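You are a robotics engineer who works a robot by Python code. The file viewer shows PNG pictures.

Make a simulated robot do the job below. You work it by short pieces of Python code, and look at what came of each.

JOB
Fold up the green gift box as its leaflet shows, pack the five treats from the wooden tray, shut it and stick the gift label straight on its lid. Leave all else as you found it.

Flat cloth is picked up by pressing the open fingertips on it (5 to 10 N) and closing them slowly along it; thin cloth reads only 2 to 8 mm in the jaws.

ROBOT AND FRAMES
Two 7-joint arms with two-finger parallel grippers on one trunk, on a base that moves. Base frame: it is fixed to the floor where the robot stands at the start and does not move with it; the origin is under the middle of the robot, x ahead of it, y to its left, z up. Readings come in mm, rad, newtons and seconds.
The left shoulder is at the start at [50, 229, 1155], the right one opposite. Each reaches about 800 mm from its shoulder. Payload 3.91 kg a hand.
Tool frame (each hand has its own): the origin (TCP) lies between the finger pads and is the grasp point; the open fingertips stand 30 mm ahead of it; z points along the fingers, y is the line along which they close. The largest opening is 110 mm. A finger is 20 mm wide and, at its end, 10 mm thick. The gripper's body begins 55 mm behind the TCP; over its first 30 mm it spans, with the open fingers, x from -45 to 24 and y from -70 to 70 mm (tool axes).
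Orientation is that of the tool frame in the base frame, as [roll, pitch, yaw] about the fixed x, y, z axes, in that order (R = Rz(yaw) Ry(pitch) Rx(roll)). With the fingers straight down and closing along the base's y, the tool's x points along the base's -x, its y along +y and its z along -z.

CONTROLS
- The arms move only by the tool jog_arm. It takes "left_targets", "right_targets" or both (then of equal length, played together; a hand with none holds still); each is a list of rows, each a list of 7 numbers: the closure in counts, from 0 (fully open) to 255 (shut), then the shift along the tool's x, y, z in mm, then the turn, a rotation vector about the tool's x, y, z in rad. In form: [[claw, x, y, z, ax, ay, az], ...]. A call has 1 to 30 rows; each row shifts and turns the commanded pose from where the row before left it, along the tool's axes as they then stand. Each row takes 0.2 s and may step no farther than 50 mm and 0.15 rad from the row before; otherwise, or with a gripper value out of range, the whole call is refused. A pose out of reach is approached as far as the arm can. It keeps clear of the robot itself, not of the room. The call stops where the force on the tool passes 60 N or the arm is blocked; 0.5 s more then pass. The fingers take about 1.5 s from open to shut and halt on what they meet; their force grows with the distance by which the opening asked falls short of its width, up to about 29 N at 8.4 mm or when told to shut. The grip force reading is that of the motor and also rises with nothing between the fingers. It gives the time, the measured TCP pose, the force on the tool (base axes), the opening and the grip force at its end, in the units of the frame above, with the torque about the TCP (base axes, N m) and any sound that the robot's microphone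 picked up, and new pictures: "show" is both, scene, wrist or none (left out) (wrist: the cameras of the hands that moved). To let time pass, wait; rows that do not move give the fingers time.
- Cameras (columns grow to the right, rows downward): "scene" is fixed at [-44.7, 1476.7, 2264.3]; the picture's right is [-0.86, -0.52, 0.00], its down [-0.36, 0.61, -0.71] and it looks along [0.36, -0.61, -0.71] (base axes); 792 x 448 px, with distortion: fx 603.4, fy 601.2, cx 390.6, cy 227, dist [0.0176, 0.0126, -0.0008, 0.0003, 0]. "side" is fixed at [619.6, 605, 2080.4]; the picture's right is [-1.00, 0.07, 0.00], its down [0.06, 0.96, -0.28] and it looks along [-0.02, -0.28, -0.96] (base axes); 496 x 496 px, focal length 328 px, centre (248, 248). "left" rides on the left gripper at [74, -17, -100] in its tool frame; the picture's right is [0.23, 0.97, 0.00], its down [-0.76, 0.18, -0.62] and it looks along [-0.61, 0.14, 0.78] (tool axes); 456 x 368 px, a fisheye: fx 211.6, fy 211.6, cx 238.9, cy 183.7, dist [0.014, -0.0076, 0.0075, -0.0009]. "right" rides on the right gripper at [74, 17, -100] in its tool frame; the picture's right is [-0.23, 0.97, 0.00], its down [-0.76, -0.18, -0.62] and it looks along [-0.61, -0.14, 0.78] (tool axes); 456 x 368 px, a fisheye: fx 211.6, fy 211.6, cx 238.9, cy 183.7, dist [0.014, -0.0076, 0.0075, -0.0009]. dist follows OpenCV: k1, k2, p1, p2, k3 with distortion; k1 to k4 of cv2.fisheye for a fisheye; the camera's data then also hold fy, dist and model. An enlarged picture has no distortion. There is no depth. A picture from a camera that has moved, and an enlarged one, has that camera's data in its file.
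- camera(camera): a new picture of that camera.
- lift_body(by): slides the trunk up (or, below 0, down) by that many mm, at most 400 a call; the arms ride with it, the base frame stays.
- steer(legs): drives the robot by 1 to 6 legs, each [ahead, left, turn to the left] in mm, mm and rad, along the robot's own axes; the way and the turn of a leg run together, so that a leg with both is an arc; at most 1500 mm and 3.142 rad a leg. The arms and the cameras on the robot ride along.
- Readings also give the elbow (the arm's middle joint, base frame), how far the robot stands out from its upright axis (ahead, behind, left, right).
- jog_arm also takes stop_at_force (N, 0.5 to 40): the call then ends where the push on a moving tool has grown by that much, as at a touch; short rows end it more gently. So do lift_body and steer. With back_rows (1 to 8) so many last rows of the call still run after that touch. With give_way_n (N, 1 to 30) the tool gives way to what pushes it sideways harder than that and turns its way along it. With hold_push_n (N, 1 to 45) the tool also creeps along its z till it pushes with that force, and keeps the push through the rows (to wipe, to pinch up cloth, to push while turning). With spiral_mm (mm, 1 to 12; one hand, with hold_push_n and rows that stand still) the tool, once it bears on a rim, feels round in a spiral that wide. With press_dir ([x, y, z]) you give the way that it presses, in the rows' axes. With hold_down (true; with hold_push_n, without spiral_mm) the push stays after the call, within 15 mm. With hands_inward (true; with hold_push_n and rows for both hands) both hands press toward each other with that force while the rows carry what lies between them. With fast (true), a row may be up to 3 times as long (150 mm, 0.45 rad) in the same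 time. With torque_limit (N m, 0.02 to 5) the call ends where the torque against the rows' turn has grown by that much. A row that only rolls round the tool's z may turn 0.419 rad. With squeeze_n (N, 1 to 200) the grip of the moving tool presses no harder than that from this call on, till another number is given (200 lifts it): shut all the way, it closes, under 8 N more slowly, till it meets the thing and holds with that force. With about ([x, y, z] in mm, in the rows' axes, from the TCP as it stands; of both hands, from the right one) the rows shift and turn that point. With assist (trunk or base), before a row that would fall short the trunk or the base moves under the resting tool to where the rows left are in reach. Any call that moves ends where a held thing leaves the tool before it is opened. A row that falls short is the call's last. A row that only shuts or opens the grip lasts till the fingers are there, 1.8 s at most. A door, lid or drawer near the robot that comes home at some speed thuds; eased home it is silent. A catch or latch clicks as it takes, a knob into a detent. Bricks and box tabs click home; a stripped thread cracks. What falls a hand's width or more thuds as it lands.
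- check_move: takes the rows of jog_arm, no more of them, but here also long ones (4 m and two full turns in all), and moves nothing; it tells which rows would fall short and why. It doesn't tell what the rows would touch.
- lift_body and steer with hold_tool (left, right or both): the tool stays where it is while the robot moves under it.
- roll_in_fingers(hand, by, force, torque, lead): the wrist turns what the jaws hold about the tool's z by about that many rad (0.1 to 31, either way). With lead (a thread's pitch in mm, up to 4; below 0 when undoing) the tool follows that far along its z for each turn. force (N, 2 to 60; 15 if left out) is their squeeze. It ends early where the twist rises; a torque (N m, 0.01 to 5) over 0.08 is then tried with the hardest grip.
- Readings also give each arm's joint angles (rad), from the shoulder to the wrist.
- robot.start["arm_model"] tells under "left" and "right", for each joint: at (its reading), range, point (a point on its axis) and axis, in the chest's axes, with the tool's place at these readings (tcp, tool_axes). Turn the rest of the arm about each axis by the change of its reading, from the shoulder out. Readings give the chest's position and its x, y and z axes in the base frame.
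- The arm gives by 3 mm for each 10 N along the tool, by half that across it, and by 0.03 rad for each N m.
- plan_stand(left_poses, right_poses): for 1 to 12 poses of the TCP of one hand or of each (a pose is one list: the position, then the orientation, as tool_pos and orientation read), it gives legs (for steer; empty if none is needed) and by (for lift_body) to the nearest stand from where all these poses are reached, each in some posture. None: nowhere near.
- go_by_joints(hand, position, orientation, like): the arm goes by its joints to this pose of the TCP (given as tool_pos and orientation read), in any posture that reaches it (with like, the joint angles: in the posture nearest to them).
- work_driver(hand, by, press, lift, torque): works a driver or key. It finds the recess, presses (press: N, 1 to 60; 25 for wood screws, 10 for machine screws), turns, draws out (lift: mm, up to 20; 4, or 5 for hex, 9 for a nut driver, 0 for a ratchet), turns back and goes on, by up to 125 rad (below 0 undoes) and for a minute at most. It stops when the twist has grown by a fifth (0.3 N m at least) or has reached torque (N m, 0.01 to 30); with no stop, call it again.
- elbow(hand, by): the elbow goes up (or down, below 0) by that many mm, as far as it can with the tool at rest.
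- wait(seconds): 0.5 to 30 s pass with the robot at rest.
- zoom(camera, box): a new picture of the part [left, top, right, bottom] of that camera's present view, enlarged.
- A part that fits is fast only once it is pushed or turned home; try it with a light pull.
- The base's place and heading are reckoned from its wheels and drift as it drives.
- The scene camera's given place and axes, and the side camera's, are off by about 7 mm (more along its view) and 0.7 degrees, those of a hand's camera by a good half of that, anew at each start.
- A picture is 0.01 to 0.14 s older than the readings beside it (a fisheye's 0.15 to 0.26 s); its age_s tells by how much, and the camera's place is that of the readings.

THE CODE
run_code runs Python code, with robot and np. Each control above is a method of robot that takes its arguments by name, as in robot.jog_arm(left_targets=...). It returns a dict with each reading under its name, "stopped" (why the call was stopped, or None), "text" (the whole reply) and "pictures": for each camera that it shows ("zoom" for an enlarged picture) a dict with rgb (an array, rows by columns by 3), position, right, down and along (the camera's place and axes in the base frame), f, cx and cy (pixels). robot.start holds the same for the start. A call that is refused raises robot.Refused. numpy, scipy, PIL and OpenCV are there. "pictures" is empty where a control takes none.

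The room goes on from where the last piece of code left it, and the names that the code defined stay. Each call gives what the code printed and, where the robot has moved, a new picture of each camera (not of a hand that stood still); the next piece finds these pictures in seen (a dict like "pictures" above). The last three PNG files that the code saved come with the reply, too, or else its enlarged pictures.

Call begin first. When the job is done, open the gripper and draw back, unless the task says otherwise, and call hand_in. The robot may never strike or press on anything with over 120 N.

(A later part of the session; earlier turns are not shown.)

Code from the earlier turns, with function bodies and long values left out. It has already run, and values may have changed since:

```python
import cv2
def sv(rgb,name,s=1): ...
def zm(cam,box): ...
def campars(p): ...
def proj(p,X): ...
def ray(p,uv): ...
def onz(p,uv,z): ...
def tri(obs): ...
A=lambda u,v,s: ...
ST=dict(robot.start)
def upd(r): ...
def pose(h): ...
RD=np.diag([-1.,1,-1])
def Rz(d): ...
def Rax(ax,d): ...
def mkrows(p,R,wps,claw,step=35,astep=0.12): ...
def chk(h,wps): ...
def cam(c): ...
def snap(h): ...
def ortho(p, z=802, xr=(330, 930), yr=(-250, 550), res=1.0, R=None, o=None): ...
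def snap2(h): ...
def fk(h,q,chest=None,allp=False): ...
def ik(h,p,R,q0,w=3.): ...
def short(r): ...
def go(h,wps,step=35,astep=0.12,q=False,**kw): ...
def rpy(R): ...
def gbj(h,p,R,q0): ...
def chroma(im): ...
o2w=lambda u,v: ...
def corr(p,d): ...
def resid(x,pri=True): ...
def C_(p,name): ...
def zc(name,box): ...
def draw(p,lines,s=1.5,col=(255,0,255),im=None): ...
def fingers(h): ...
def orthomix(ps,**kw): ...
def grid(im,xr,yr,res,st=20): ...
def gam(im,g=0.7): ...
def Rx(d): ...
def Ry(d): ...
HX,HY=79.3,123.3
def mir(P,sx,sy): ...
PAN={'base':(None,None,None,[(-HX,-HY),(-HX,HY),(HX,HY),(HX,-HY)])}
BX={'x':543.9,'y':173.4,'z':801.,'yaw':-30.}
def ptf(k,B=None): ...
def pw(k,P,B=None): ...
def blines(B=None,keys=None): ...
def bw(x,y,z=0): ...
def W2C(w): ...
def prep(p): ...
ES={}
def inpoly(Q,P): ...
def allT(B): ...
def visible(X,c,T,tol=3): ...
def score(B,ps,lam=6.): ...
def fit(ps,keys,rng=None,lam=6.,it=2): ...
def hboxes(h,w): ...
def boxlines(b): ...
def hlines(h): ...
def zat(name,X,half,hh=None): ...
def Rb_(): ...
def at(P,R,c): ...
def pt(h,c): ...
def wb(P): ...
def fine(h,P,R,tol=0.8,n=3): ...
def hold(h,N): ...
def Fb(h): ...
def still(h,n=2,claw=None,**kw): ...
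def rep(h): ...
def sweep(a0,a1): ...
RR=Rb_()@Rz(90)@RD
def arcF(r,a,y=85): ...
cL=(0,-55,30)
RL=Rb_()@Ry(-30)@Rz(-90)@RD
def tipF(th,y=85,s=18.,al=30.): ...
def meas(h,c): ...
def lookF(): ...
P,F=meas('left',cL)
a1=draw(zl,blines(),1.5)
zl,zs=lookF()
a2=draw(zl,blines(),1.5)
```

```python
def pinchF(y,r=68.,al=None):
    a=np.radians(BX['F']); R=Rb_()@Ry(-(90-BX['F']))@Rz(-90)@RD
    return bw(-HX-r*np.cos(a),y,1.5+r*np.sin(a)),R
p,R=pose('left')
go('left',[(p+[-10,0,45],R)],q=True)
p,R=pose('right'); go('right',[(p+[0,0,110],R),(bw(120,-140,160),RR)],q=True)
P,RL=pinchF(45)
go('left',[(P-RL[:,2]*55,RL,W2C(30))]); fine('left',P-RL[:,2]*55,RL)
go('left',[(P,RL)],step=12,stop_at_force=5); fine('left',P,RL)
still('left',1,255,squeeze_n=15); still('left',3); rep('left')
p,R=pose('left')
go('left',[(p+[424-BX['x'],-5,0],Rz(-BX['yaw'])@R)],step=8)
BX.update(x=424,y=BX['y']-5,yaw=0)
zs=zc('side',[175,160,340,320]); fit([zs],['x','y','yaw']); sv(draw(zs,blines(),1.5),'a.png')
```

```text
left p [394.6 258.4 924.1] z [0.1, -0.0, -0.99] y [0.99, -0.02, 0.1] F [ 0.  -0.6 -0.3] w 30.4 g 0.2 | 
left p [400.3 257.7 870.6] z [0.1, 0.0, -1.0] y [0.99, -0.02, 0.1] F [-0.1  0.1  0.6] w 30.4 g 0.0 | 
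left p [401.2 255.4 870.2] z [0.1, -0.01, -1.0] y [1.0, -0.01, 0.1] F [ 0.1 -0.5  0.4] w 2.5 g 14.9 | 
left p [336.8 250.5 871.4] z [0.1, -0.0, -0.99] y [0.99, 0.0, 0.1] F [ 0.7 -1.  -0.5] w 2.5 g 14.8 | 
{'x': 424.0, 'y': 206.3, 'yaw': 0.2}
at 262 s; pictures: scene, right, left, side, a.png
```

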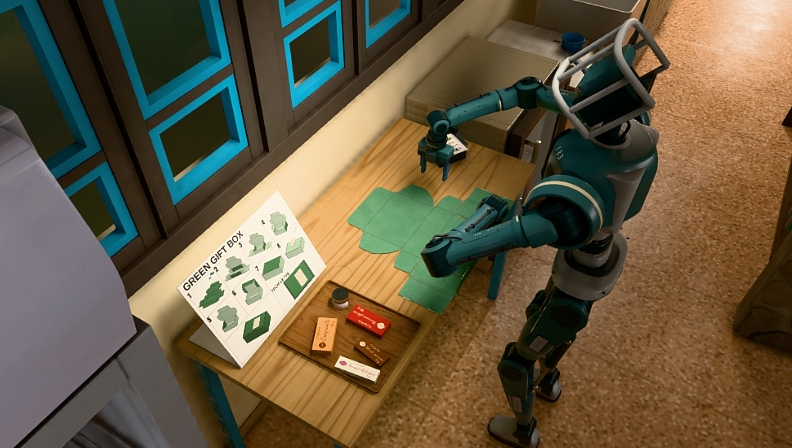

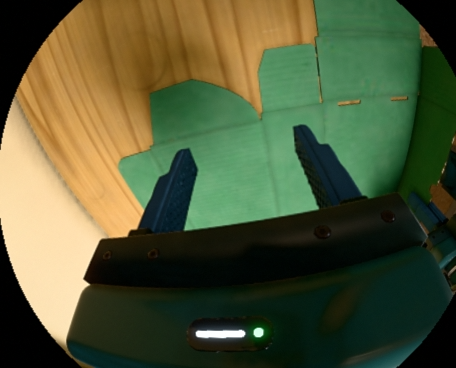

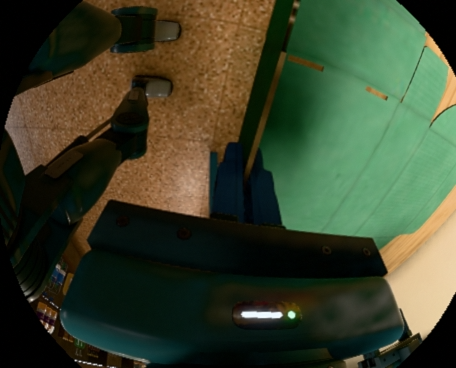

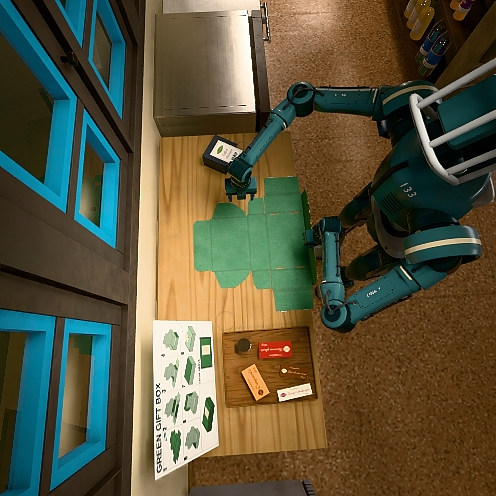

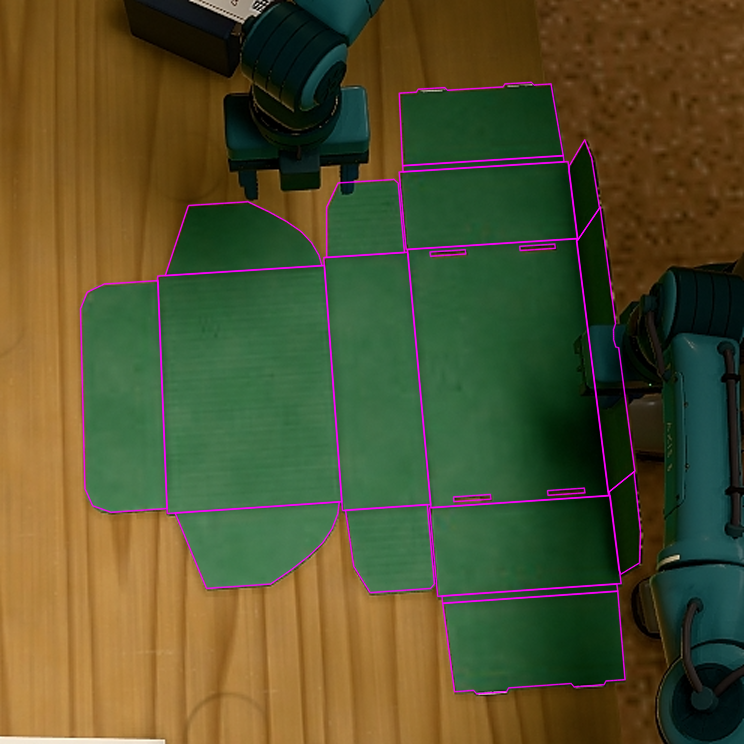

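```python
RR=Rb_()@Rz(90)@RD
go('right',[(bw(108,-60,100),RR,255),(bw(108,-60,43),RR)],q=True); fine('right',bw(108,-60,43),RR); hold('right',16)
p0,R0=pose('left'); hB=bw(HX,0,1.4); Yb=Rb_()[:,1]
def swing(b):
    Rr=Rax(Yb,b); return (hB+Rr@(p0-hB),Rr@R0)
chk('left',[swing(b) for b in (10,20,30,40,50,55)])
for bs in ([3,6,10],[15,20],[25,30],[35,40]):
    r=go('left',[swing(b) for b in bs],step=15,q=True,stop_at_force=15)
    upd(robot.wait(seconds=0.5)); print(bs[-1],Fb('left'),ST['left_torque'],Fb('right'))
    if short(r): break
```

```text
right p [531.4 146.  833. ] z [-0.0, -0.0, -1.0] y [-1.0, -0.0, 0.0] F [-1.3 -0.6  0.7] w 0.2 g 22.3 | stopped in row 5 (right hand): touch
right p [531.4 146.  832.9] z [-0.0, -0.0, -1.0] y [-1.0, -0.0, 0.0] F [-3.8 -3.9 16.4] w 0.2 g 22.4 | 
every row is in reach
10 [ 1.7   0.79 -2.  ] [0.18, -0.17, 0.02] [-4.01 -3.38 15.2 ]
20 [ 1.9  -0.11 -2.6 ] [-0.07, -0.14, -0.02] [-2.91 -2.79 15.8 ]
30 [ 1.81  1.69 -3.7 ] [0.05, -0.23, 0.05] [-3.41 -3.49 15.6 ]
40 [ 2.7  -0.61 -5.4 ] [0.0, -0.3, 0.0] [-3.81 -3.39 15.6 ]
at 279 s; pictures: scene, right, left, side
```

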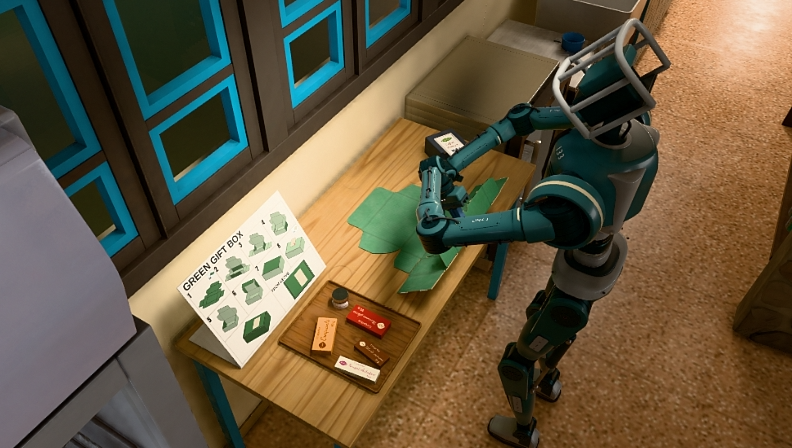

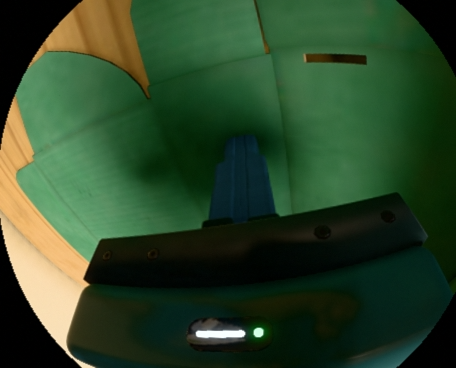

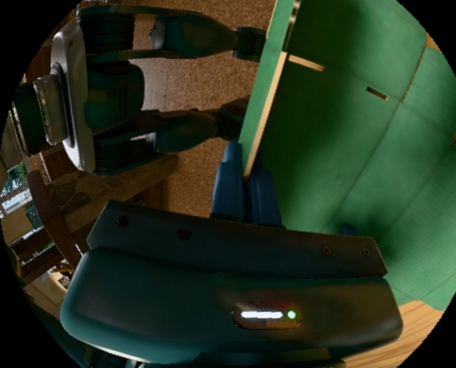

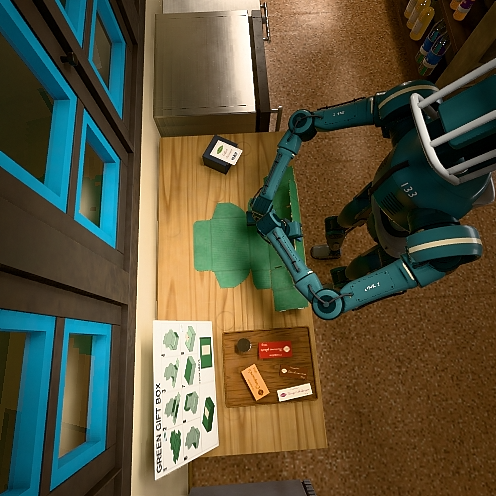

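```python
r=go('left',[swing(b) for b in (44,48,52)],step=15,stop_at_force=12)
r=go('left',[swing(b) for b in (46,40,34,28)],step=15,stop_at_force=12)
p,R=pose('right'); go('right',[(p+[0,0,40],R),(p+[10,-60,130],R),(p+[0,-200,170],R)])
r=go('left',[swing(b) for b in (22,16,10,5,0)],step=15,stop_at_force=12)
zs=zc('side',[175,160,340,320]); zz=zc('scene',[335,140,515,320]); fit([zs,zz],['x','y','yaw','B','lid'],{'B':(0,50,2)}); sv(draw(zs,blines(),1.5),'a.png'); sv(draw(zz,blines(),1.5),'b.png')
```

```text
left p [454.5 251.8 974.5] z [-0.72, -0.01, -0.69] y [0.69, -0.0, -0.72] F [ 1.4 -1.3 -5. ] w 2.5 g 15.1 | 
left p [390.8 249.7 943.8] z [-0.37, -0.01, -0.93] y [0.93, 0.0, -0.37] F [ 2.4 -0.2 -1.9] w 2.5 g 15.1 | 
right p [533.8 -53.8 996. ] z [-0.0, 0.0, -1.0] y [-1.0, -0.0, 0.0] F [-0.2 -0.4 -0.2] w 0.2 g 22.2 | 
left p [335.9 253.7 870.1] z [0.11, -0.0, -0.99] y [0.99, -0.0, 0.11] F [0.8 0.5 1.4] w 2.5 g 14.5 | 
{'x': 420.6, 'y': 209.7, 'yaw': -0.1, 'B': 18.2, 'lid': 0.9}
at 291 s; pictures: scene, right, left, side, a.png, b.png
```

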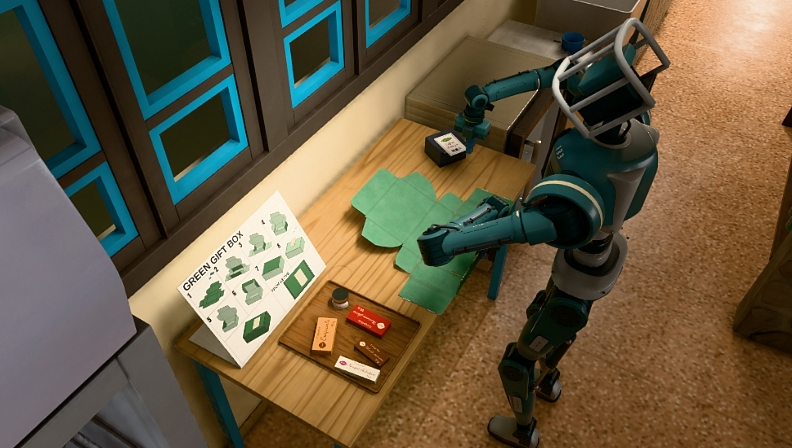

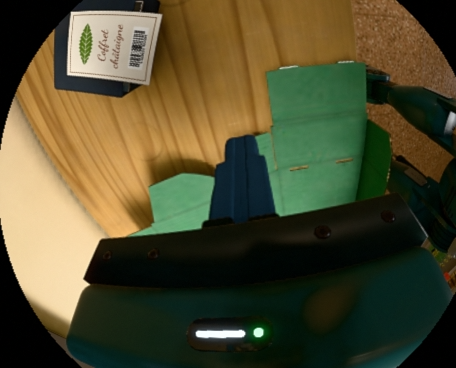

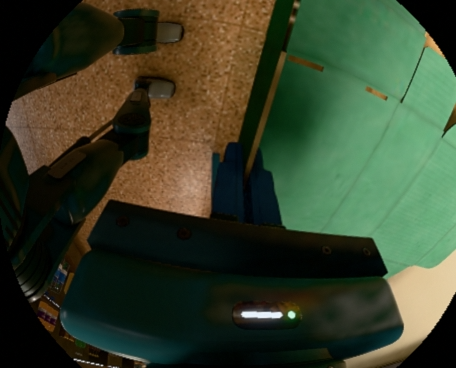

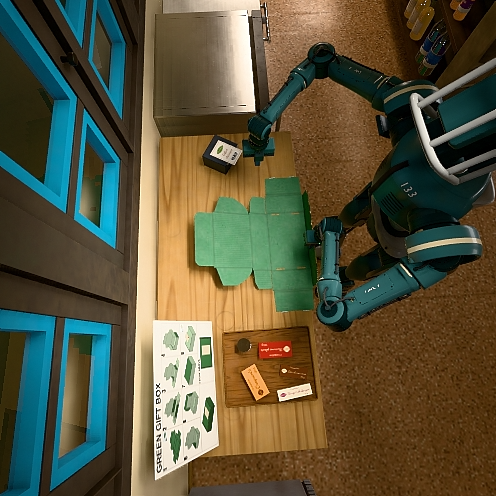

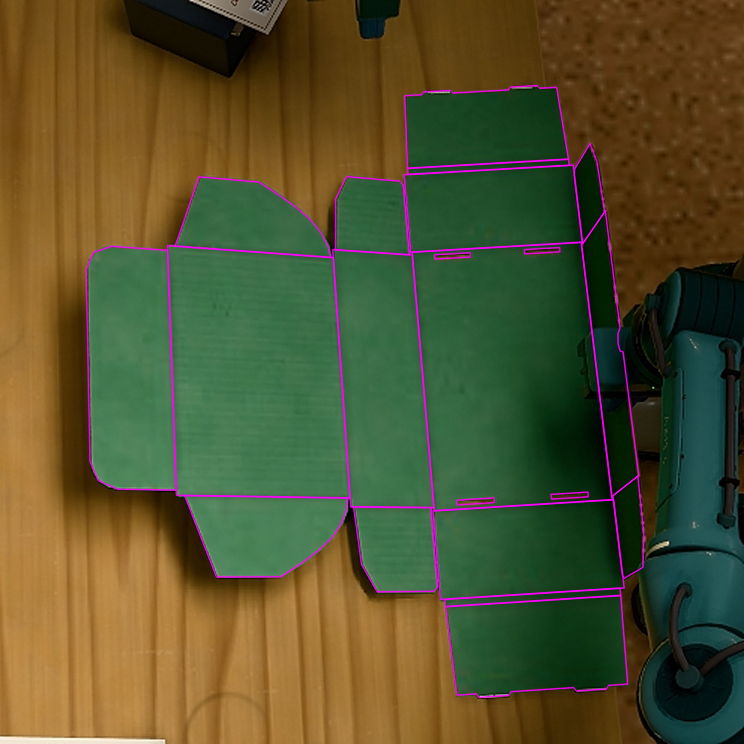

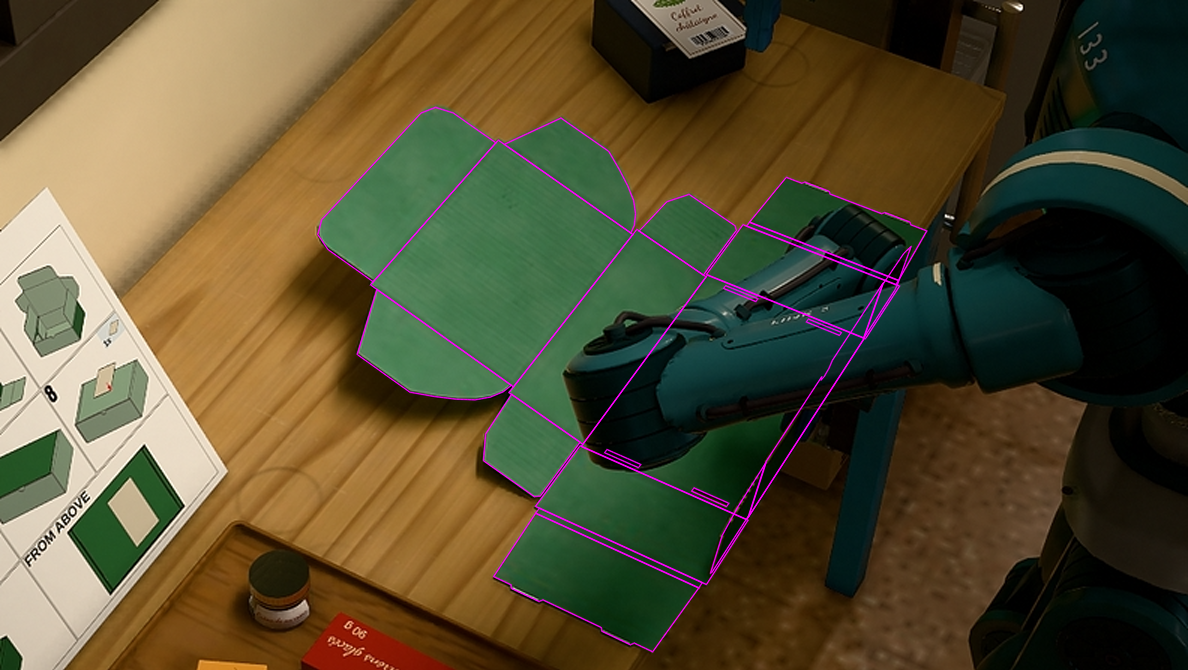

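```python
def hboxes(h,w):
    s_=-1 if h=='left' else 1; a=w/2
    return [((-10,10),(a,a+10),(5,30)),((-10,10),(-a-10,-a),(5,30)),
            ((-10,10),(a,a+17),(-55,5)),((-10,10),(-a-17,-a),(-55,5)),
            ((-24,24),(-max(62,a+17),max(62,a+17)),(-100,-55)),((-52,-24),(-20,20),(-105,-62)),
            ((58,92),(s_*17-17,s_*17+17),(-128,-90)),((24,70),(s_*12-10,s_*12+10),(-135,-110)),
            ((-36,36),(-36,36),(-228,-100))]
HN=['tip+','tip-','fin+','fin-','body','motor','cam','camarm','wrist']
PS={}
for k,v in PAN.items():
    P=np.array(v[3]); gx,gy=np.meshgrid(np.arange(P[:,0].min(),P[:,0].max(),6),np.arange(P[:,1].min(),P[:,1].max(),6)); G=np.c_[gx.ravel(),gy.ravel()]
    PS[k]=np.vstack([ES[k][0],P,G[inpoly(G,v[3])]])
def bdist(Q,b):
    lo=np.array([x[0] for x in b]); hi=np.array([x[1] for x in b]); d=np.maximum(lo-Q,Q-hi)
    return np.where((d>0).any(1),np.linalg.norm(np.maximum(d,0),axis=1),d.max(1))
def clear(h,P,R,w,B=None,thr=8,other=None):
    T=allT(B or BX); out=[]; bs=hboxes(h,w)
    for k in PAN:
        Q=(PS[k]@T[k][0][:,:2].T+T[k][1]-P)@R
        for n,b in zip(HN,bs):
            d=bdist(Q,b).min()-1.4
            if d<thr: out.append(f'{n}/{k}:{d:.0f}')
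    for n,b in zip(HN,bs):
        C=np.array([[x,y,z] for x in b[0] for y in b[1] for z in b[2]])@R.T+P; C=C[C[:,0]>355]
        if len(C) and C[:,2].min()-800<thr: out.append(f'{n}/table:{C[:,2].min()-800:.0f}')
    if other is not None:
        o='right' if h=='left' else 'left'; P2,R2,w2=other
        for n2,b2 in zip(HN,hboxes(o,w2)):
            G=np.array([[x,y,z] for x in np.linspace(*b2[0],5) for y in np.linspace(*b2[1],7) for z in np.linspace(*b2[2],7)])@R2.T+P2
            for n,b in zip(HN,bs):
                d=bdist((G-P)@R,b).min()
                if d<thr+7: out.append(f'{n}/o.{n2}:{d:.0f}')
    return ' '.join(out)
def mkR(z,y):
    z=np.array(z,float); z/=np.linalg.norm(z); y=np.array(y,float); y-=z*(y@z); y/=np.linalg.norm(y); return np.c_[np.cross(y,z),y,z]
still('left',1,W2C(30),squeeze_n=200); p,R=pose('left')
go('left',[(p-R[:,2]*60,R),(p+[40,160,110],R),([450,480,1000],Rz(-90)@RD,255)])
r=upd(robot.lift_body(by=-95)); rep('left'); rep('right'); print(ST['left_joint angles'])
zs=zc('side',[175,160,340,320]); zz=zc('scene',[335,140,515,320]); fit([zs,zz],['x','y','yaw','B','F'])
g=np.radians(25); RL=Rb_()@mkR([0,-np.cos(g),-np.sin(g)],[1,0,0]); print(RL)
def arcB(th,r,y,off=12): a=np.radians(th); return bw(HX+r*np.cos(a)+off*np.sin(a),y,1.4+r*np.sin(a)-off*np.cos(a))
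tip=(0,0,30)
for y in(220,170,140,124):
    P=bw(232,y,12); print(y,clear('left',*at(P,RL,tip),0))
chk('left',[at(bw(200,230,100),RL,tip),at(bw(232,220,12),RL,tip),at(bw(232,124,12),RL,tip),at(arcB(60,155,122),RL,tip),at(arcB(100,155,122),RL,tip),at(arcB(140,155,122),RL,tip)])
```

```text
left p [ 451.7  480.8 1004. ] z [0.0, -0.0, -1.0] y [1.0, -0.01, 0.0] F [-0.9 -0.1  0.2] w 0.0 g 22.9 | 
left p [451.9 481.1 910.4] z [0.0, -0.0, -1.0] y [1.0, -0.0, 0.0] F [ 1.1 -0.2  0.3] w 0.0 g 22.6 | 
right p [533.  -53.6 900.2] z [-0.0, 0.0, -1.0] y [-1.0, -0.0, 0.0] F [-0.7 -0.2 -0.8] w 0.2 g 22.9 | 
[1.515, 1.154, -1.768, 2.03, 1.433, -1.356, -0.677]
{'x': 407.7, 'y': 210.2, 'yaw': 0.1, 'B': -2.1, 'F': 95.6}
[[-0.    1.    0.  ]
 [ 0.42  0.   -0.91]
 [-0.91  0.   -0.42]]
220 tip+/table:3 tip-/table:3 cam/table:-21 camarm/table:8
170 tip+/dL:4 tip-/dL:4 tip+/table:3 tip-/table:3 cam/table:-21 camarm/table:8
140 tip+/dL:4 tip-/dL:4 tip+/table:3 tip-/table:3 cam/table:-21 camarm/table:8
124 tip+/dL:4 tip-/dL:4 tip+/table:3 tip-/table:3 cam/table:-21 camarm/table:8
left hand would fall short: row 2, 3 (row 2: joint 4 at its end (1 is at the shoulder); short by 32.0 mm and 0.0 rad; another posture of the arm reaches the last pose; with assist the robot looks for a place from which the rows are in reach)
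at 296 s; pictures: scene, right, left, side, 417_zoom.png, 418_zoom.png
```

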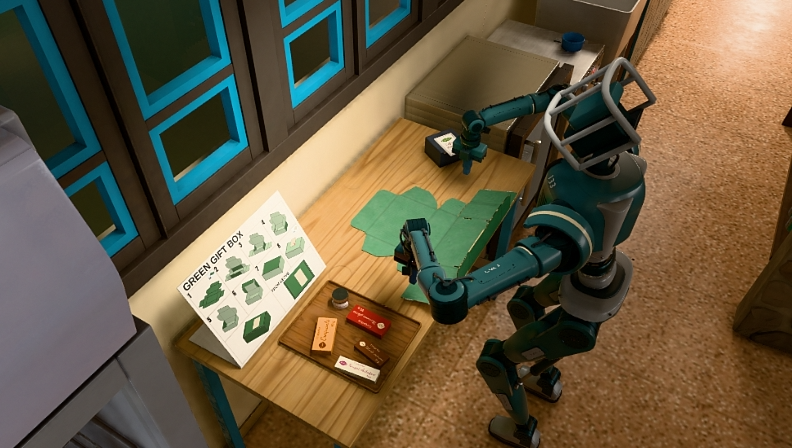

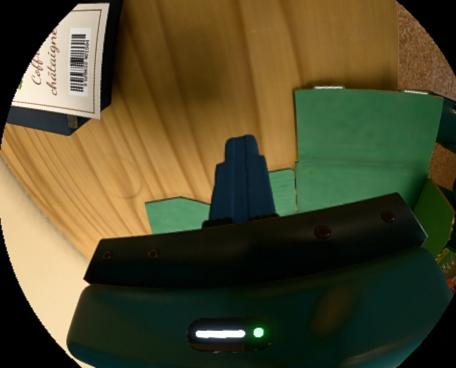

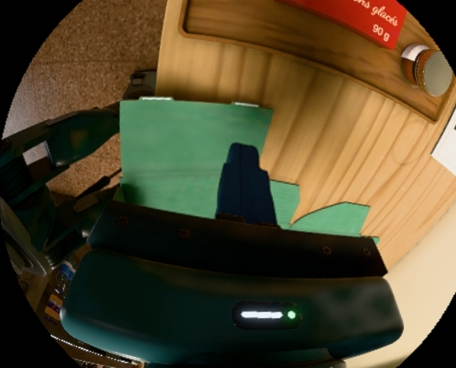

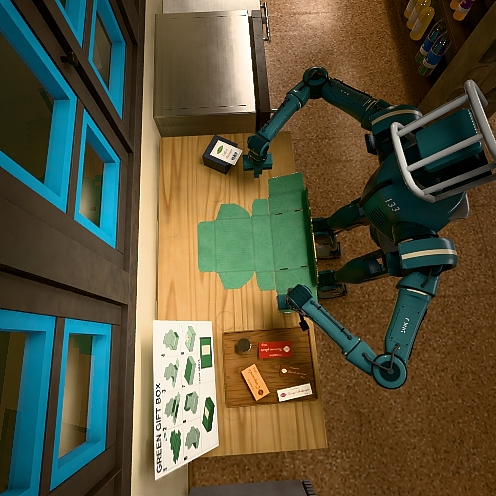

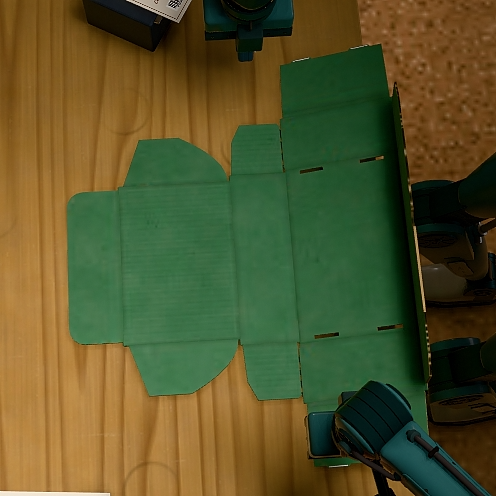

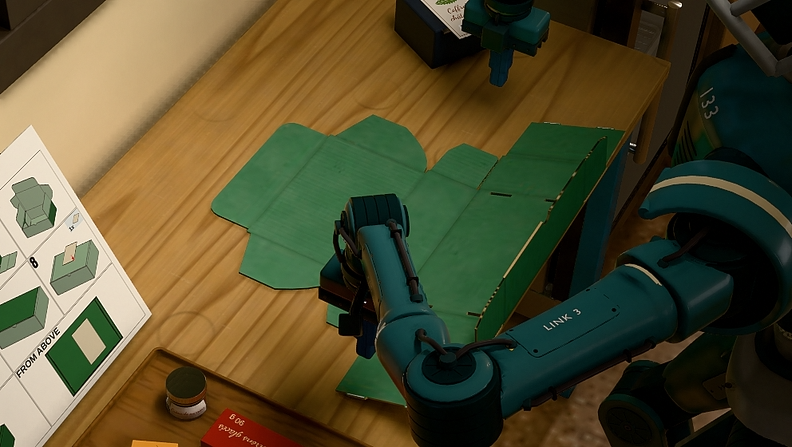

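```python
BX['pit']=22.
def baseT(B):
    R0=Rz(B['yaw']); Rp=cv2.Rodrigues(np.array([0,1.,0])*np.radians(B['pit']))[0]; hp=np.array([HX,0,0.])
    return R0@Rp,np.array([B['x'],B['y'],B['z']])+R0@(hp-Rp@hp)
def allT(B):
    T={'base':baseT(B)}
    for k,(par,hp,ax,_) in PAN.items():
        if k=='base': continue
        R,t=T[par]; Rk=cv2.Rodrigues(np.array([ax[0],ax[1],0.])*np.radians(B[k]))[0]; hp=np.array([hp[0],hp[1],0.]); T[k]=(R@Rk,t+R@(hp-Rk@hp))
    return T
def ptf(k,B=None): return allT(B or BX)[k]
BX.update(x=420.6,y=209.7,yaw=0,B=22,F=84,lid=0,z=801.7)
fit([zs,zz],['x','y','yaw','pit','B','F']); sv(draw(zs,blines(),1.5),'a.png'); sv(draw(zz,blines(),1.5),'b.png')
```

```text
{'x': 404.7, 'y': 216.6, 'yaw': -0.4, 'pit': 21.7, 'B': 22.2, 'F': 87.0}
at 296 s; pictures: a.png, b.png
```

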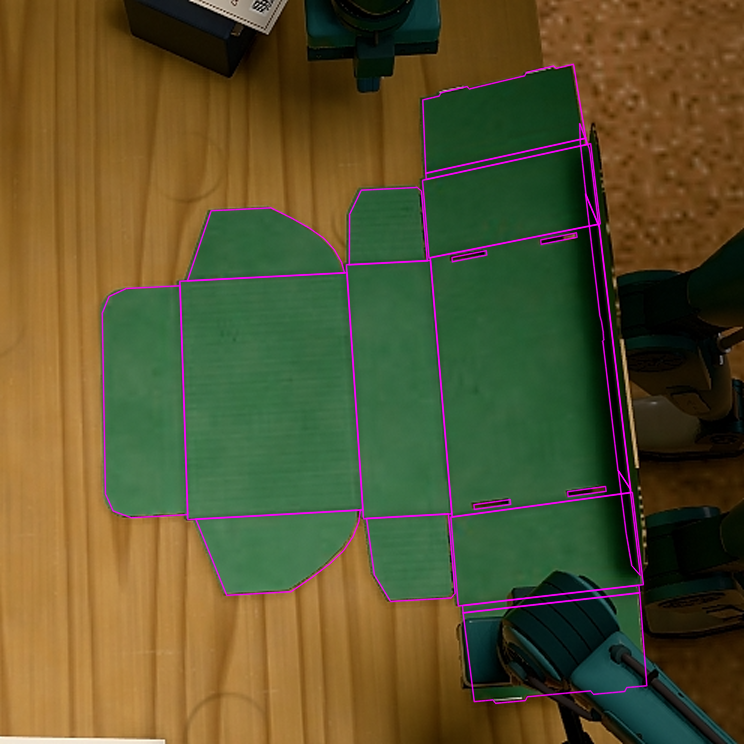

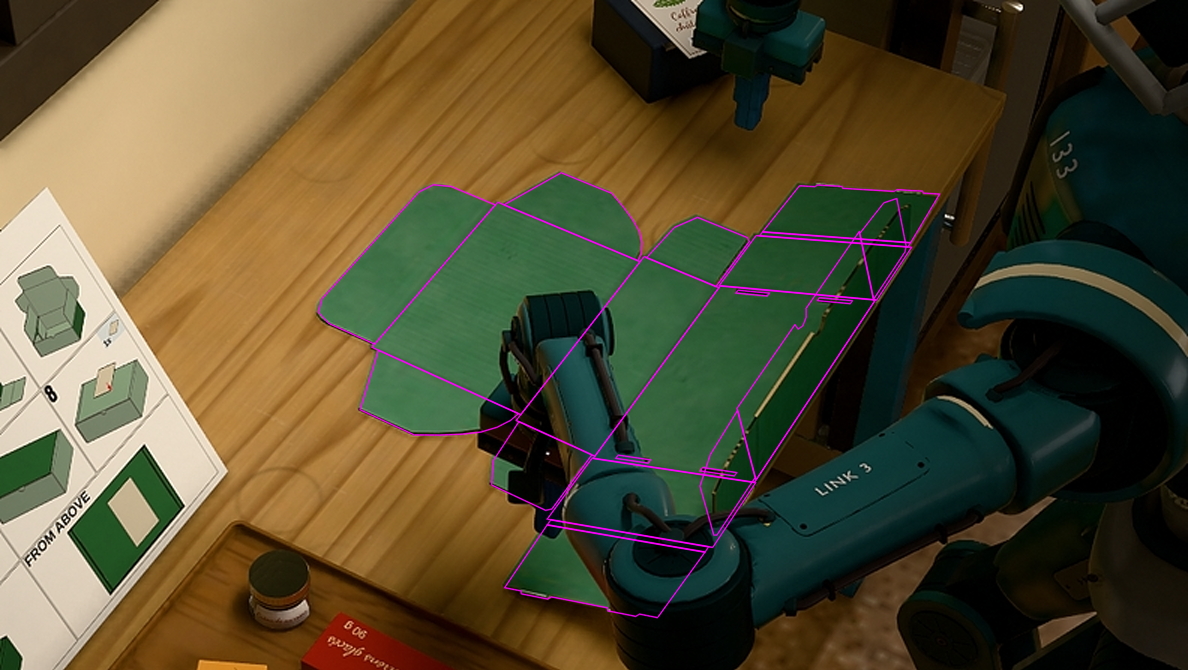

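```python
fit([zs,zz],['F'],{'F':(60,95,2)})
RR=Rb_()@Rz(90)@RD
go('right',[([500,0,990],RR,W2C(70)),(bw(15,-30,190),RR)],q=True)
print(clear('right',bw(15,-30,95),RR,70))
go('right',[(bw(15,-30,95),RR)],q=True); fine('right',bw(15,-30,95),RR)
go('right',[(bw(15,-30,42),RR)],step=5,stop_at_force=5); fine('right',bw(15,-30,42),RR); hold('right',20)
BX.update(pit=0,B=18)
zs=zc('side',[175,160,340,320]); zz=zc('scene',[335,140,515,320]); fit([zs,zz],['x','y','yaw','B','F']); sv(draw(zs,blines(),1.5),'a.png'); sv(draw(zz,blines(),1.5),'b.png')
g=np.radians(25); RL=Rb_()@mkR([0,-np.cos(g),-np.sin(g)],[-1,0,0]); print(RL)
for y in(220,170,140,124):
    P=bw(228,y,12); print(y,clear('left',*at(P,RL,tip),0))
q,e=ik('left',*at(bw(228,220,12),RL,tip),np.array(ST['left_joint angles'])); print(q,e)
```

```text
{'F': 77.4}

right p [418.4 185.2 841.8] z [-0.0, -0.01, -1.0] y [-1.0, 0.0, 0.0] F [-0.3  0.8 -0.4] w 70.1 g 0.0 | 
right p [420.7 188.  832.8] z [0.0, 0.01, -1.0] y [-1.0, 0.0, -0.0] F [0.7 0.4 0.6] w 70.1 g 0.0 | stopped in row 5 (right hand): touch
right p [420.6 188.  832.5] z [-0.0, 0.0, -1.0] y [-1.0, 0.0, 0.0] F [-1.1 -1.3 19.9] w 70.1 g 0.1 | 
{'x': 406.3, 'y': 215.5, 'yaw': -0.3, 'B': 18.9, 'F': 79.0}
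[[-0.   -1.   -0.01]
 [-0.42  0.01 -0.91]
 [ 0.91  0.   -0.42]]
220 tip+/table:3 tip-/table:3 motor/table:4
170 tip+/table:3 tip-/table:3 motor/table:4
140 fin+/dL:4 fin-/dL:8 tip+/table:3 tip-/table:3 motor/table:4
124 fin+/dL:-2 fin-/dL:1 tip+/table:3 tip-/table:3 motor/table:4
[ 1.17  0.39 -2.47  0.15  0.49  1.59 -2.17] 12.35382605895313
at 310 s; pictures: scene, right, side, a.png, b.png
```

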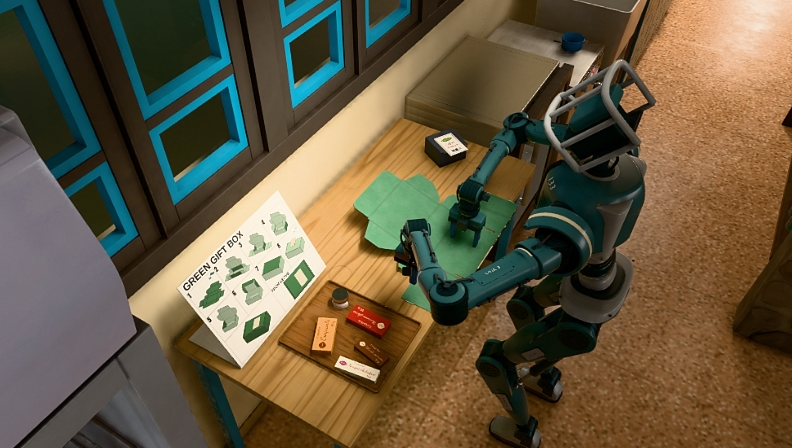

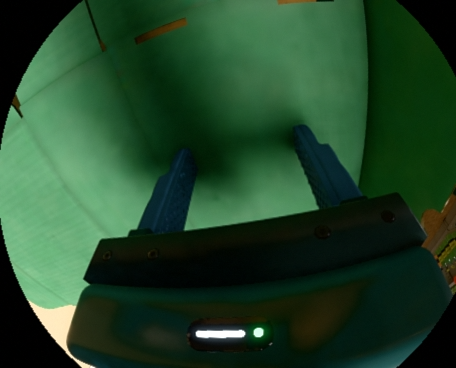

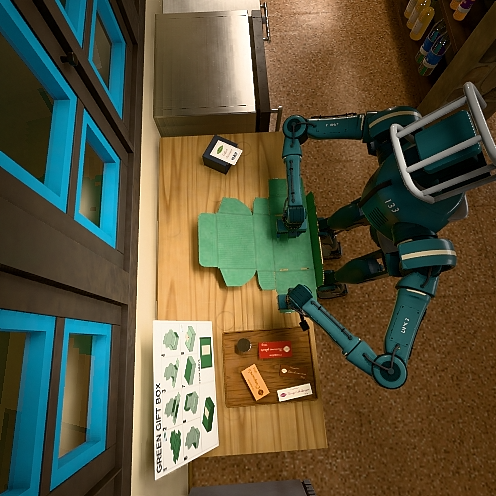

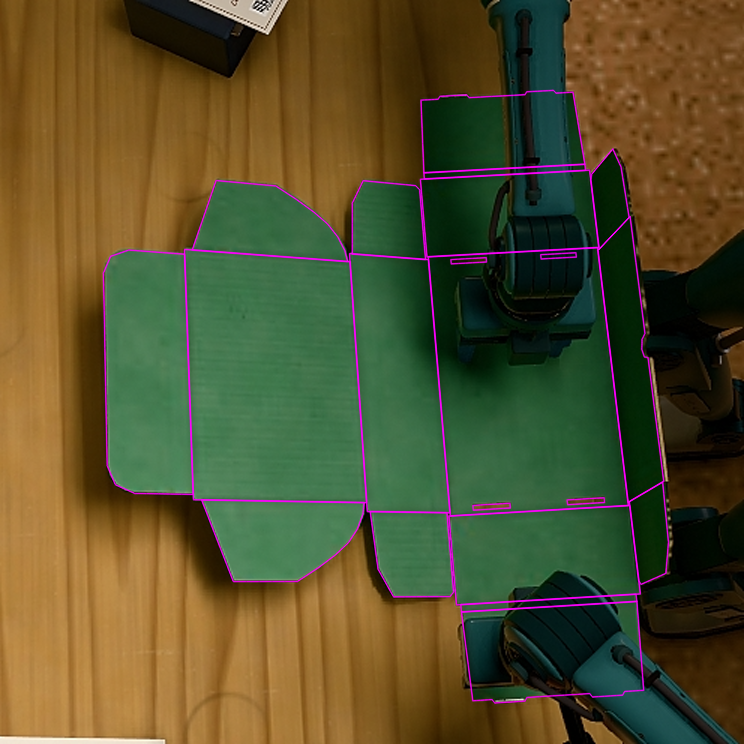

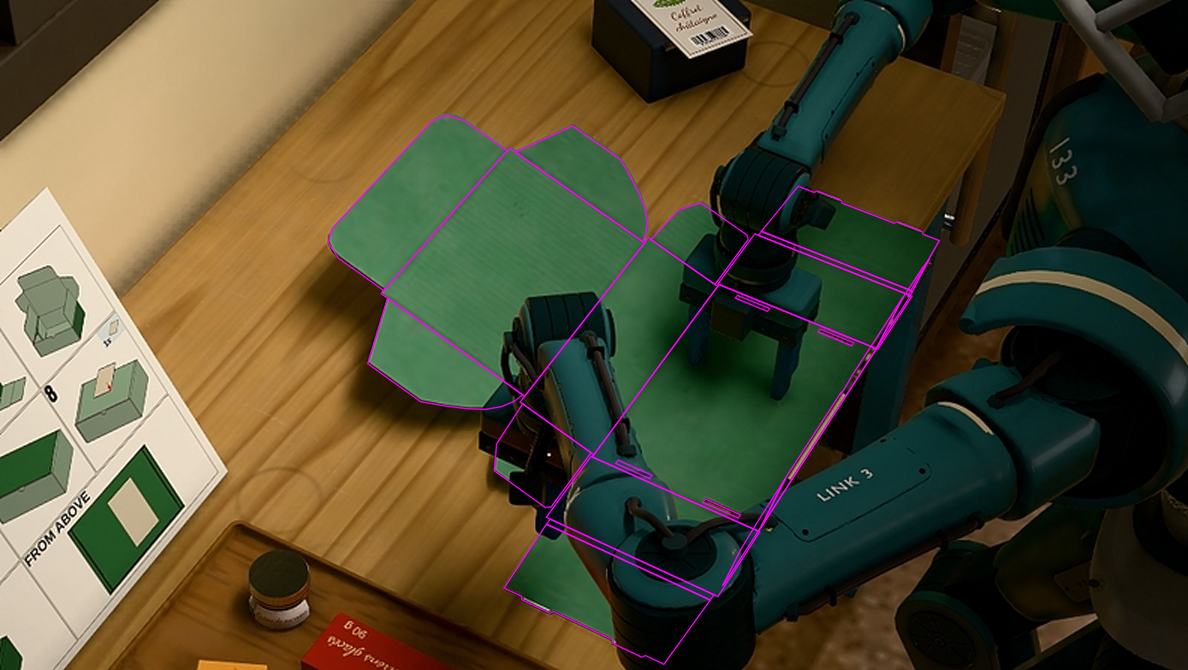

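```python
zt=zc('side',[215,320,325,415]); sv(grid(gam(ortho(zt,z=825,xr=(340,760),yr=(560,920),res=0.5)),(340,760),(560,920),0.5),'a.png')
def mind(h,P,R,w,B,keys,parts=None):
    T=allT(B); m=1e9
    for k in keys:
        Q=(PS[k]@T[k][0][:,:2].T+T[k][1]-P)@R
        for n,b in zip(HN,hboxes(h,w)):
            if parts is None or n in parts: m=min(m,bdist(Q,b).min()-1.4)
    return m
def touchpose(h,P,R,n,w,B,keys,start=70):
    # slide the TCP from P-n*start along n till the hand touches the panels
    s_=-start
    for i in range(60):
        d=mind(h,P+n*s_,R,w,B,keys)
        if d<0.15: break
        s_+=d
    return P+n*s_
def poseB(th,r=155):
    a=np.radians(th); er=np.array([np.cos(a),0,np.sin(a)]); n=np.array([-np.sin(a),0,np.cos(a)])
    d0=np.array([np.sin(.35)*np.cos(.49),-np.cos(.35)*np.cos(.49),-np.sin(.49)])
    d1=np.array([0,-np.cos(.45),0])-er*np.sin(.45)+0.08*n
    f=np.clip((th-25)/40,0,1); R=Rb_()@mkR(d0*(1-f)+d1*f,[-1,0,0]); y=160-55*np.clip((th-35)/25,0,1)
    B={**BX,'B':th}; P=at(arcB(th,r-20*f,y,0),R,tip)[0]
    return touchpose('left',P,R,Rb_()@n,0,B,['lid','dL','B','eBL']),R,B
q=np.array([1.5,1.15,-1.7,1.5,1.4,-1.3,2.0])
for th in(19,25,35,45,55,65,85,110,135):
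    P,R,B=poseB(th); q,e=ik('left',P,R,q); print(th,wb(P+30*R[:,2]),np.round(P-190*R[:,2]),q,round(e,1),clear('left',P,R,0,B,other=pose('right')+(70,)))
```

```text
19 [235.53 160.    23.76] [577. 557. 927.] [ 0.83  0.72 -1.04  1.07  2.25 -0.92  1.44] 0.1 tip+/dL:5 tip-/dL:7 fin+/dL:0 fin-/dL:3
25 [233.4  160.    37.69] [575. 557. 941.] [ 0.84  0.76 -1.05  1.12  2.24 -0.91  1.48] 0.0 tip+/dL:7 fin+/dL:0 fin-/dL:4
35 [219.69 160.    62.41] [599. 572. 955.] [ 0.91  0.71 -1.04  0.99  2.31 -1.18  1.45] 0.0 tip+/dL:7 fin+/dL:0
45 [204.54 138.    81.22] [620. 555. 966.] [ 0.97  0.64 -1.06  0.9   2.33 -1.36  1.46] 0.0 fin+/dL:0
55 [181.01 116.   101.09] [626. 532. 981.] [ 1.    0.62 -1.08  0.94  2.34 -1.45  1.51] 0.0 fin+/dL:0 body/dL:3
65 [173.39 105.   106.48] [638. 517. 986.] [ 1.04  0.57 -1.11  0.88  2.33 -1.54  1.51] 0.0 body/dL:0
85 [148.79 105.   130.84] [ 583.  517. 1024.] [ 0.98  0.79 -1.08  1.33  2.3  -1.26  1.71] 0.1 body/dL:0
110 [ 86.42 105.   147.65] [ 478.  518. 1043.] [ 0.84  1.09 -1.07  1.83  2.27 -0.87  1.84] 0.1 body/dL:0
135 [ 23.97 105.   136.99] [ 377.  518. 1017.] [ 0.59  1.33 -1.06  2.15  2.38 -0.47  1.65] 0.1 body/dL:0
at 310 s; pictures: a.png
```

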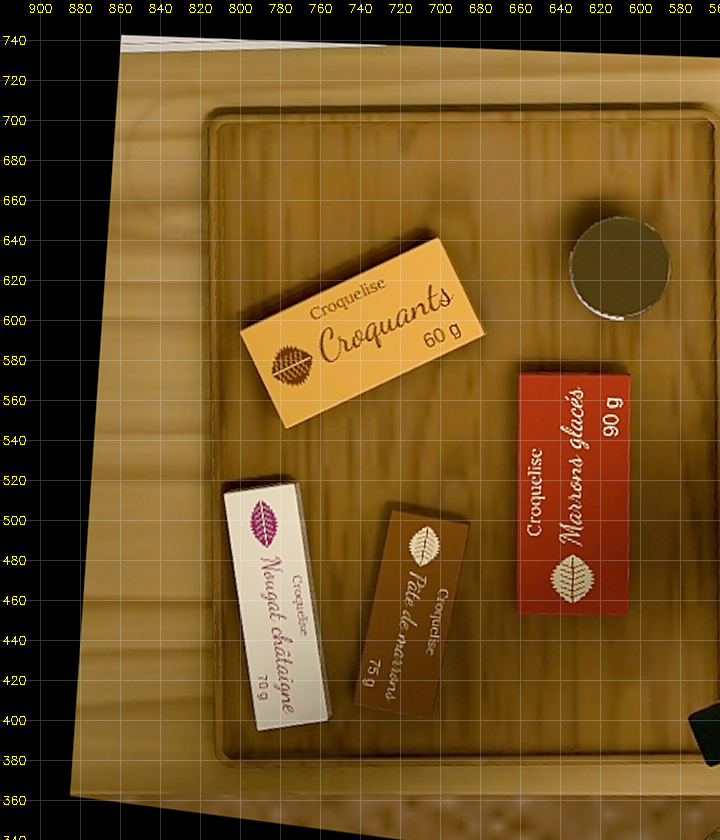

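```python
def poseB(th,r=155):
    a=np.radians(th); er=np.array([np.cos(a),0,np.sin(a)]); n=np.array([-np.sin(a),0,np.cos(a)])
    d0=np.array([np.sin(.35)*np.cos(.49),-np.cos(.35)*np.cos(.49),-np.sin(.49)])
    d1=np.array([0,-np.cos(.4),0])-er*np.sin(.4)+0.14*n
    f=np.clip((th-25)/40,0,1); R=Rb_()@mkR(d0*(1-f)+d1*f,[-1,0,0]); y=160-30*np.clip((th-35)/25,0,1)
    B={**BX,'B':th}; P=at(arcB(th,r-20*f,y,0),R,tip)[0]
    return touchpose('left',P,R,Rb_()@n,0,B,['lid','dL','B','eBL']),R,B
for th in(55,65,85,110,135):
    P,R,B=poseB(th); print(th,wb(P+30*R[:,2]),clear('left',P,R,0,B,other=pose('right')+(70,)))
P,RE,B=poseB(19)
W=[([470,500,1000],RD),([520,480,990],Rz(80)@RD),at(bw(225,205,110),RE,tip),at(bw(232,200,70),RE,tip),at(bw(235,197,16),RE,tip),at(bw(235,160,16),RE,tip)]
for w in W: print(clear('left',*w,0))
chk('left',W+[poseB(t)[:2] for t in(25,35,45,55,65,85,110,135)])
```

```text
55 [177.75 136.   103.37] tip+/dL:7 fin+/dL:0
65 [151.78 130.   116.56] tip+/dL:3 fin+/dL:0
85 [106.07 130.   134.57] tip+/dL:3 fin+/dL:0
110 [ 47.65 130.   133.54] tip+/dL:2 fin+/dL:0
135 [ -4.78 130.   108.24] tip+/dL:1 fin+/dL:0




tip+/table:6 tip-/table:7
fin+/dL:7 tip+/table:6 tip-/table:7
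every row is in reach
at 310 s; pictures: scene, side
```

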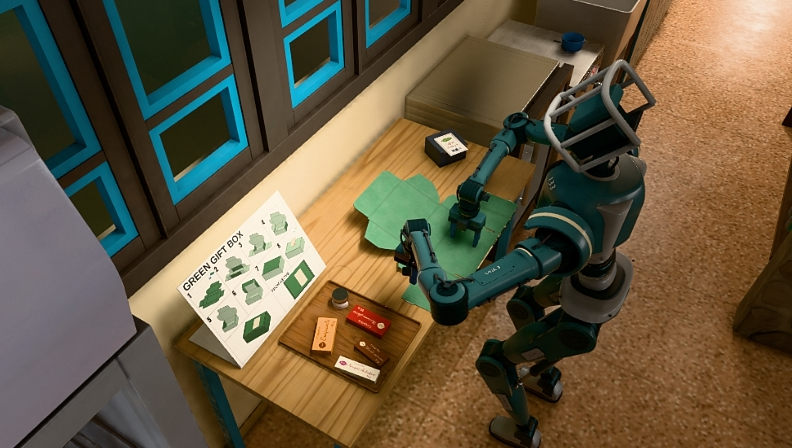

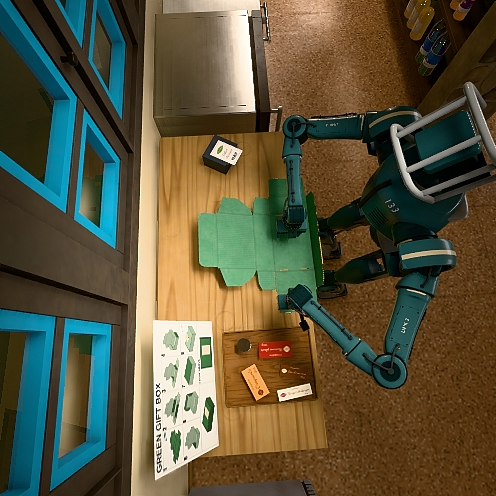

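```python
go('left',W[:4]); fine('left',*W[3]); print(ST['left_joint angles'],ST['left_elbow']); rep('right')
z=zat('scene',[600,520,860],60); sv(gam(z['rgb']),'a.png',1.3)
```

```text
left p [629.7 438.8 883.9] z [0.3, -0.83, -0.47] y [-0.95, -0.26, -0.15] F [0.5 0.3 0.5] w 0.0 g 22.8 | 
[1.009, 0.88, -1.292, 1.134, 2.494, -0.923, 1.396] [292.7, 646.5, 1065.8]
right p [420.6 188.  832.5] z [-0.0, 0.0, -1.0] y [-1.0, 0.0, 0.0] F [-0.7 -0.6 19.1] w 70.1 g 0.1 |
at 320 s; pictures: scene, left, side, a.png
```

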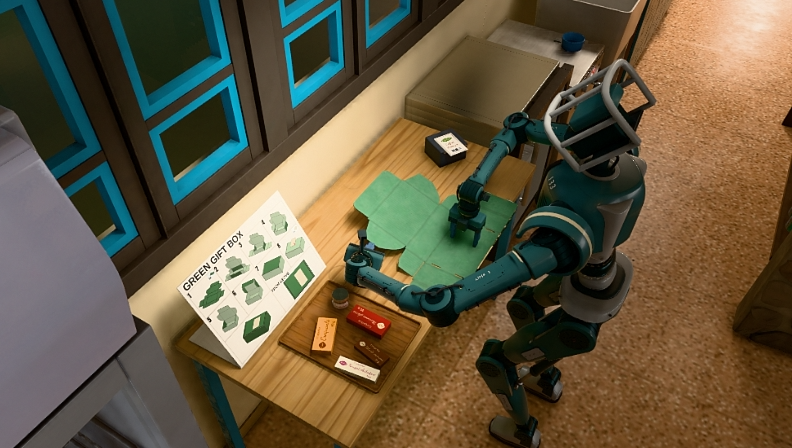

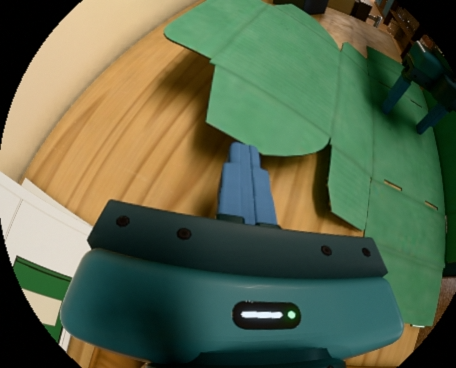

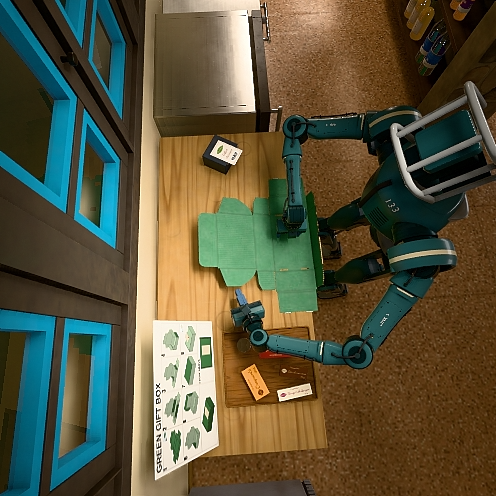

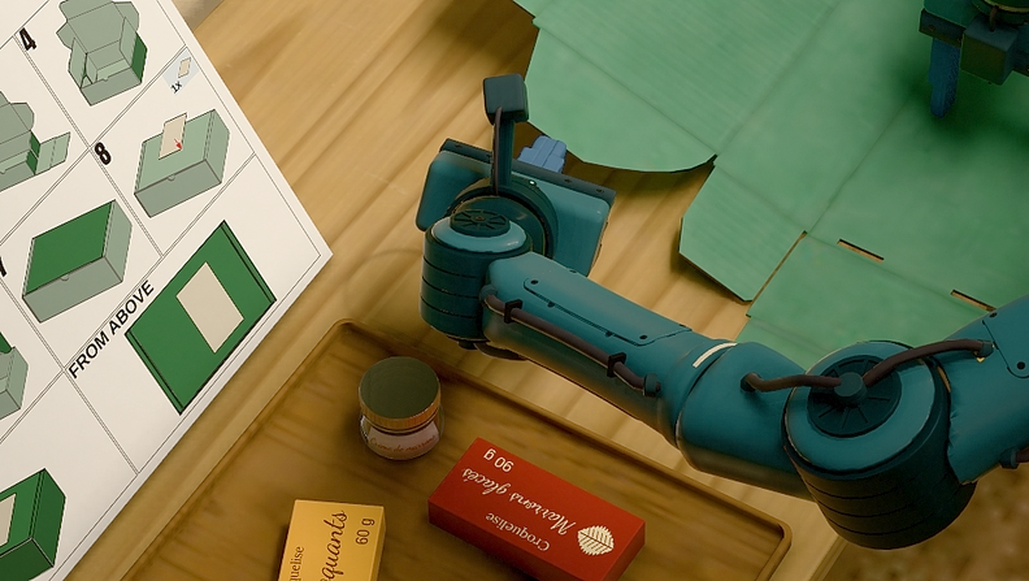

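```python
r=go('left',W[4:],step=10,stop_at_force=4)
if not short(r):
  for ths in ([19,22,26,30],[35,40,45],[50,55,60,65],[70,75,80,85]):
    r=go('left',[poseB(t)[:2] for t in ths],step=15,q=True,stop_at_force=10)
    upd(robot.wait(seconds=0.5)); print(ths[-1],Fb('left'),Fb('right'))
    if short(r): break
BX['B']=80
zs=zc('side',[175,160,340,320]); zz=zc('scene',[335,120,515,300]); fit([zs,zz],['B','lid','dL'],{'B':(60,90,2),'lid':(-4,20,2),'dL':(0,30,3)}); sv(draw(zs,blines(),1.5),'a.png'); sv(draw(zz,blines(),1.5),'b.png')
```

```text
left p [633.8 398.  830.3] z [0.29, -0.83, -0.47] y [-0.96, -0.26, -0.15] F [ 0.5 -0.9  0. ] w 0.0 g 23.1 | 
30 [ 0.4  0.  -0.3] [-0.39 -1.1  19.6 ]
45 [1.57 4.61 0.3 ] [ 0.52 -3.4  20.4 ]
65 [3.09 1.72 0.2 ] [-0.38 -3.1  20.1 ]
85 [2.1  0.01 0.7 ] [-0.89 -2.11 20.7 ]
{'B': 84.2, 'lid': 1.7, 'dL': 6.5}
at 336 s; pictures: scene, left, side, a.png, b.png
```

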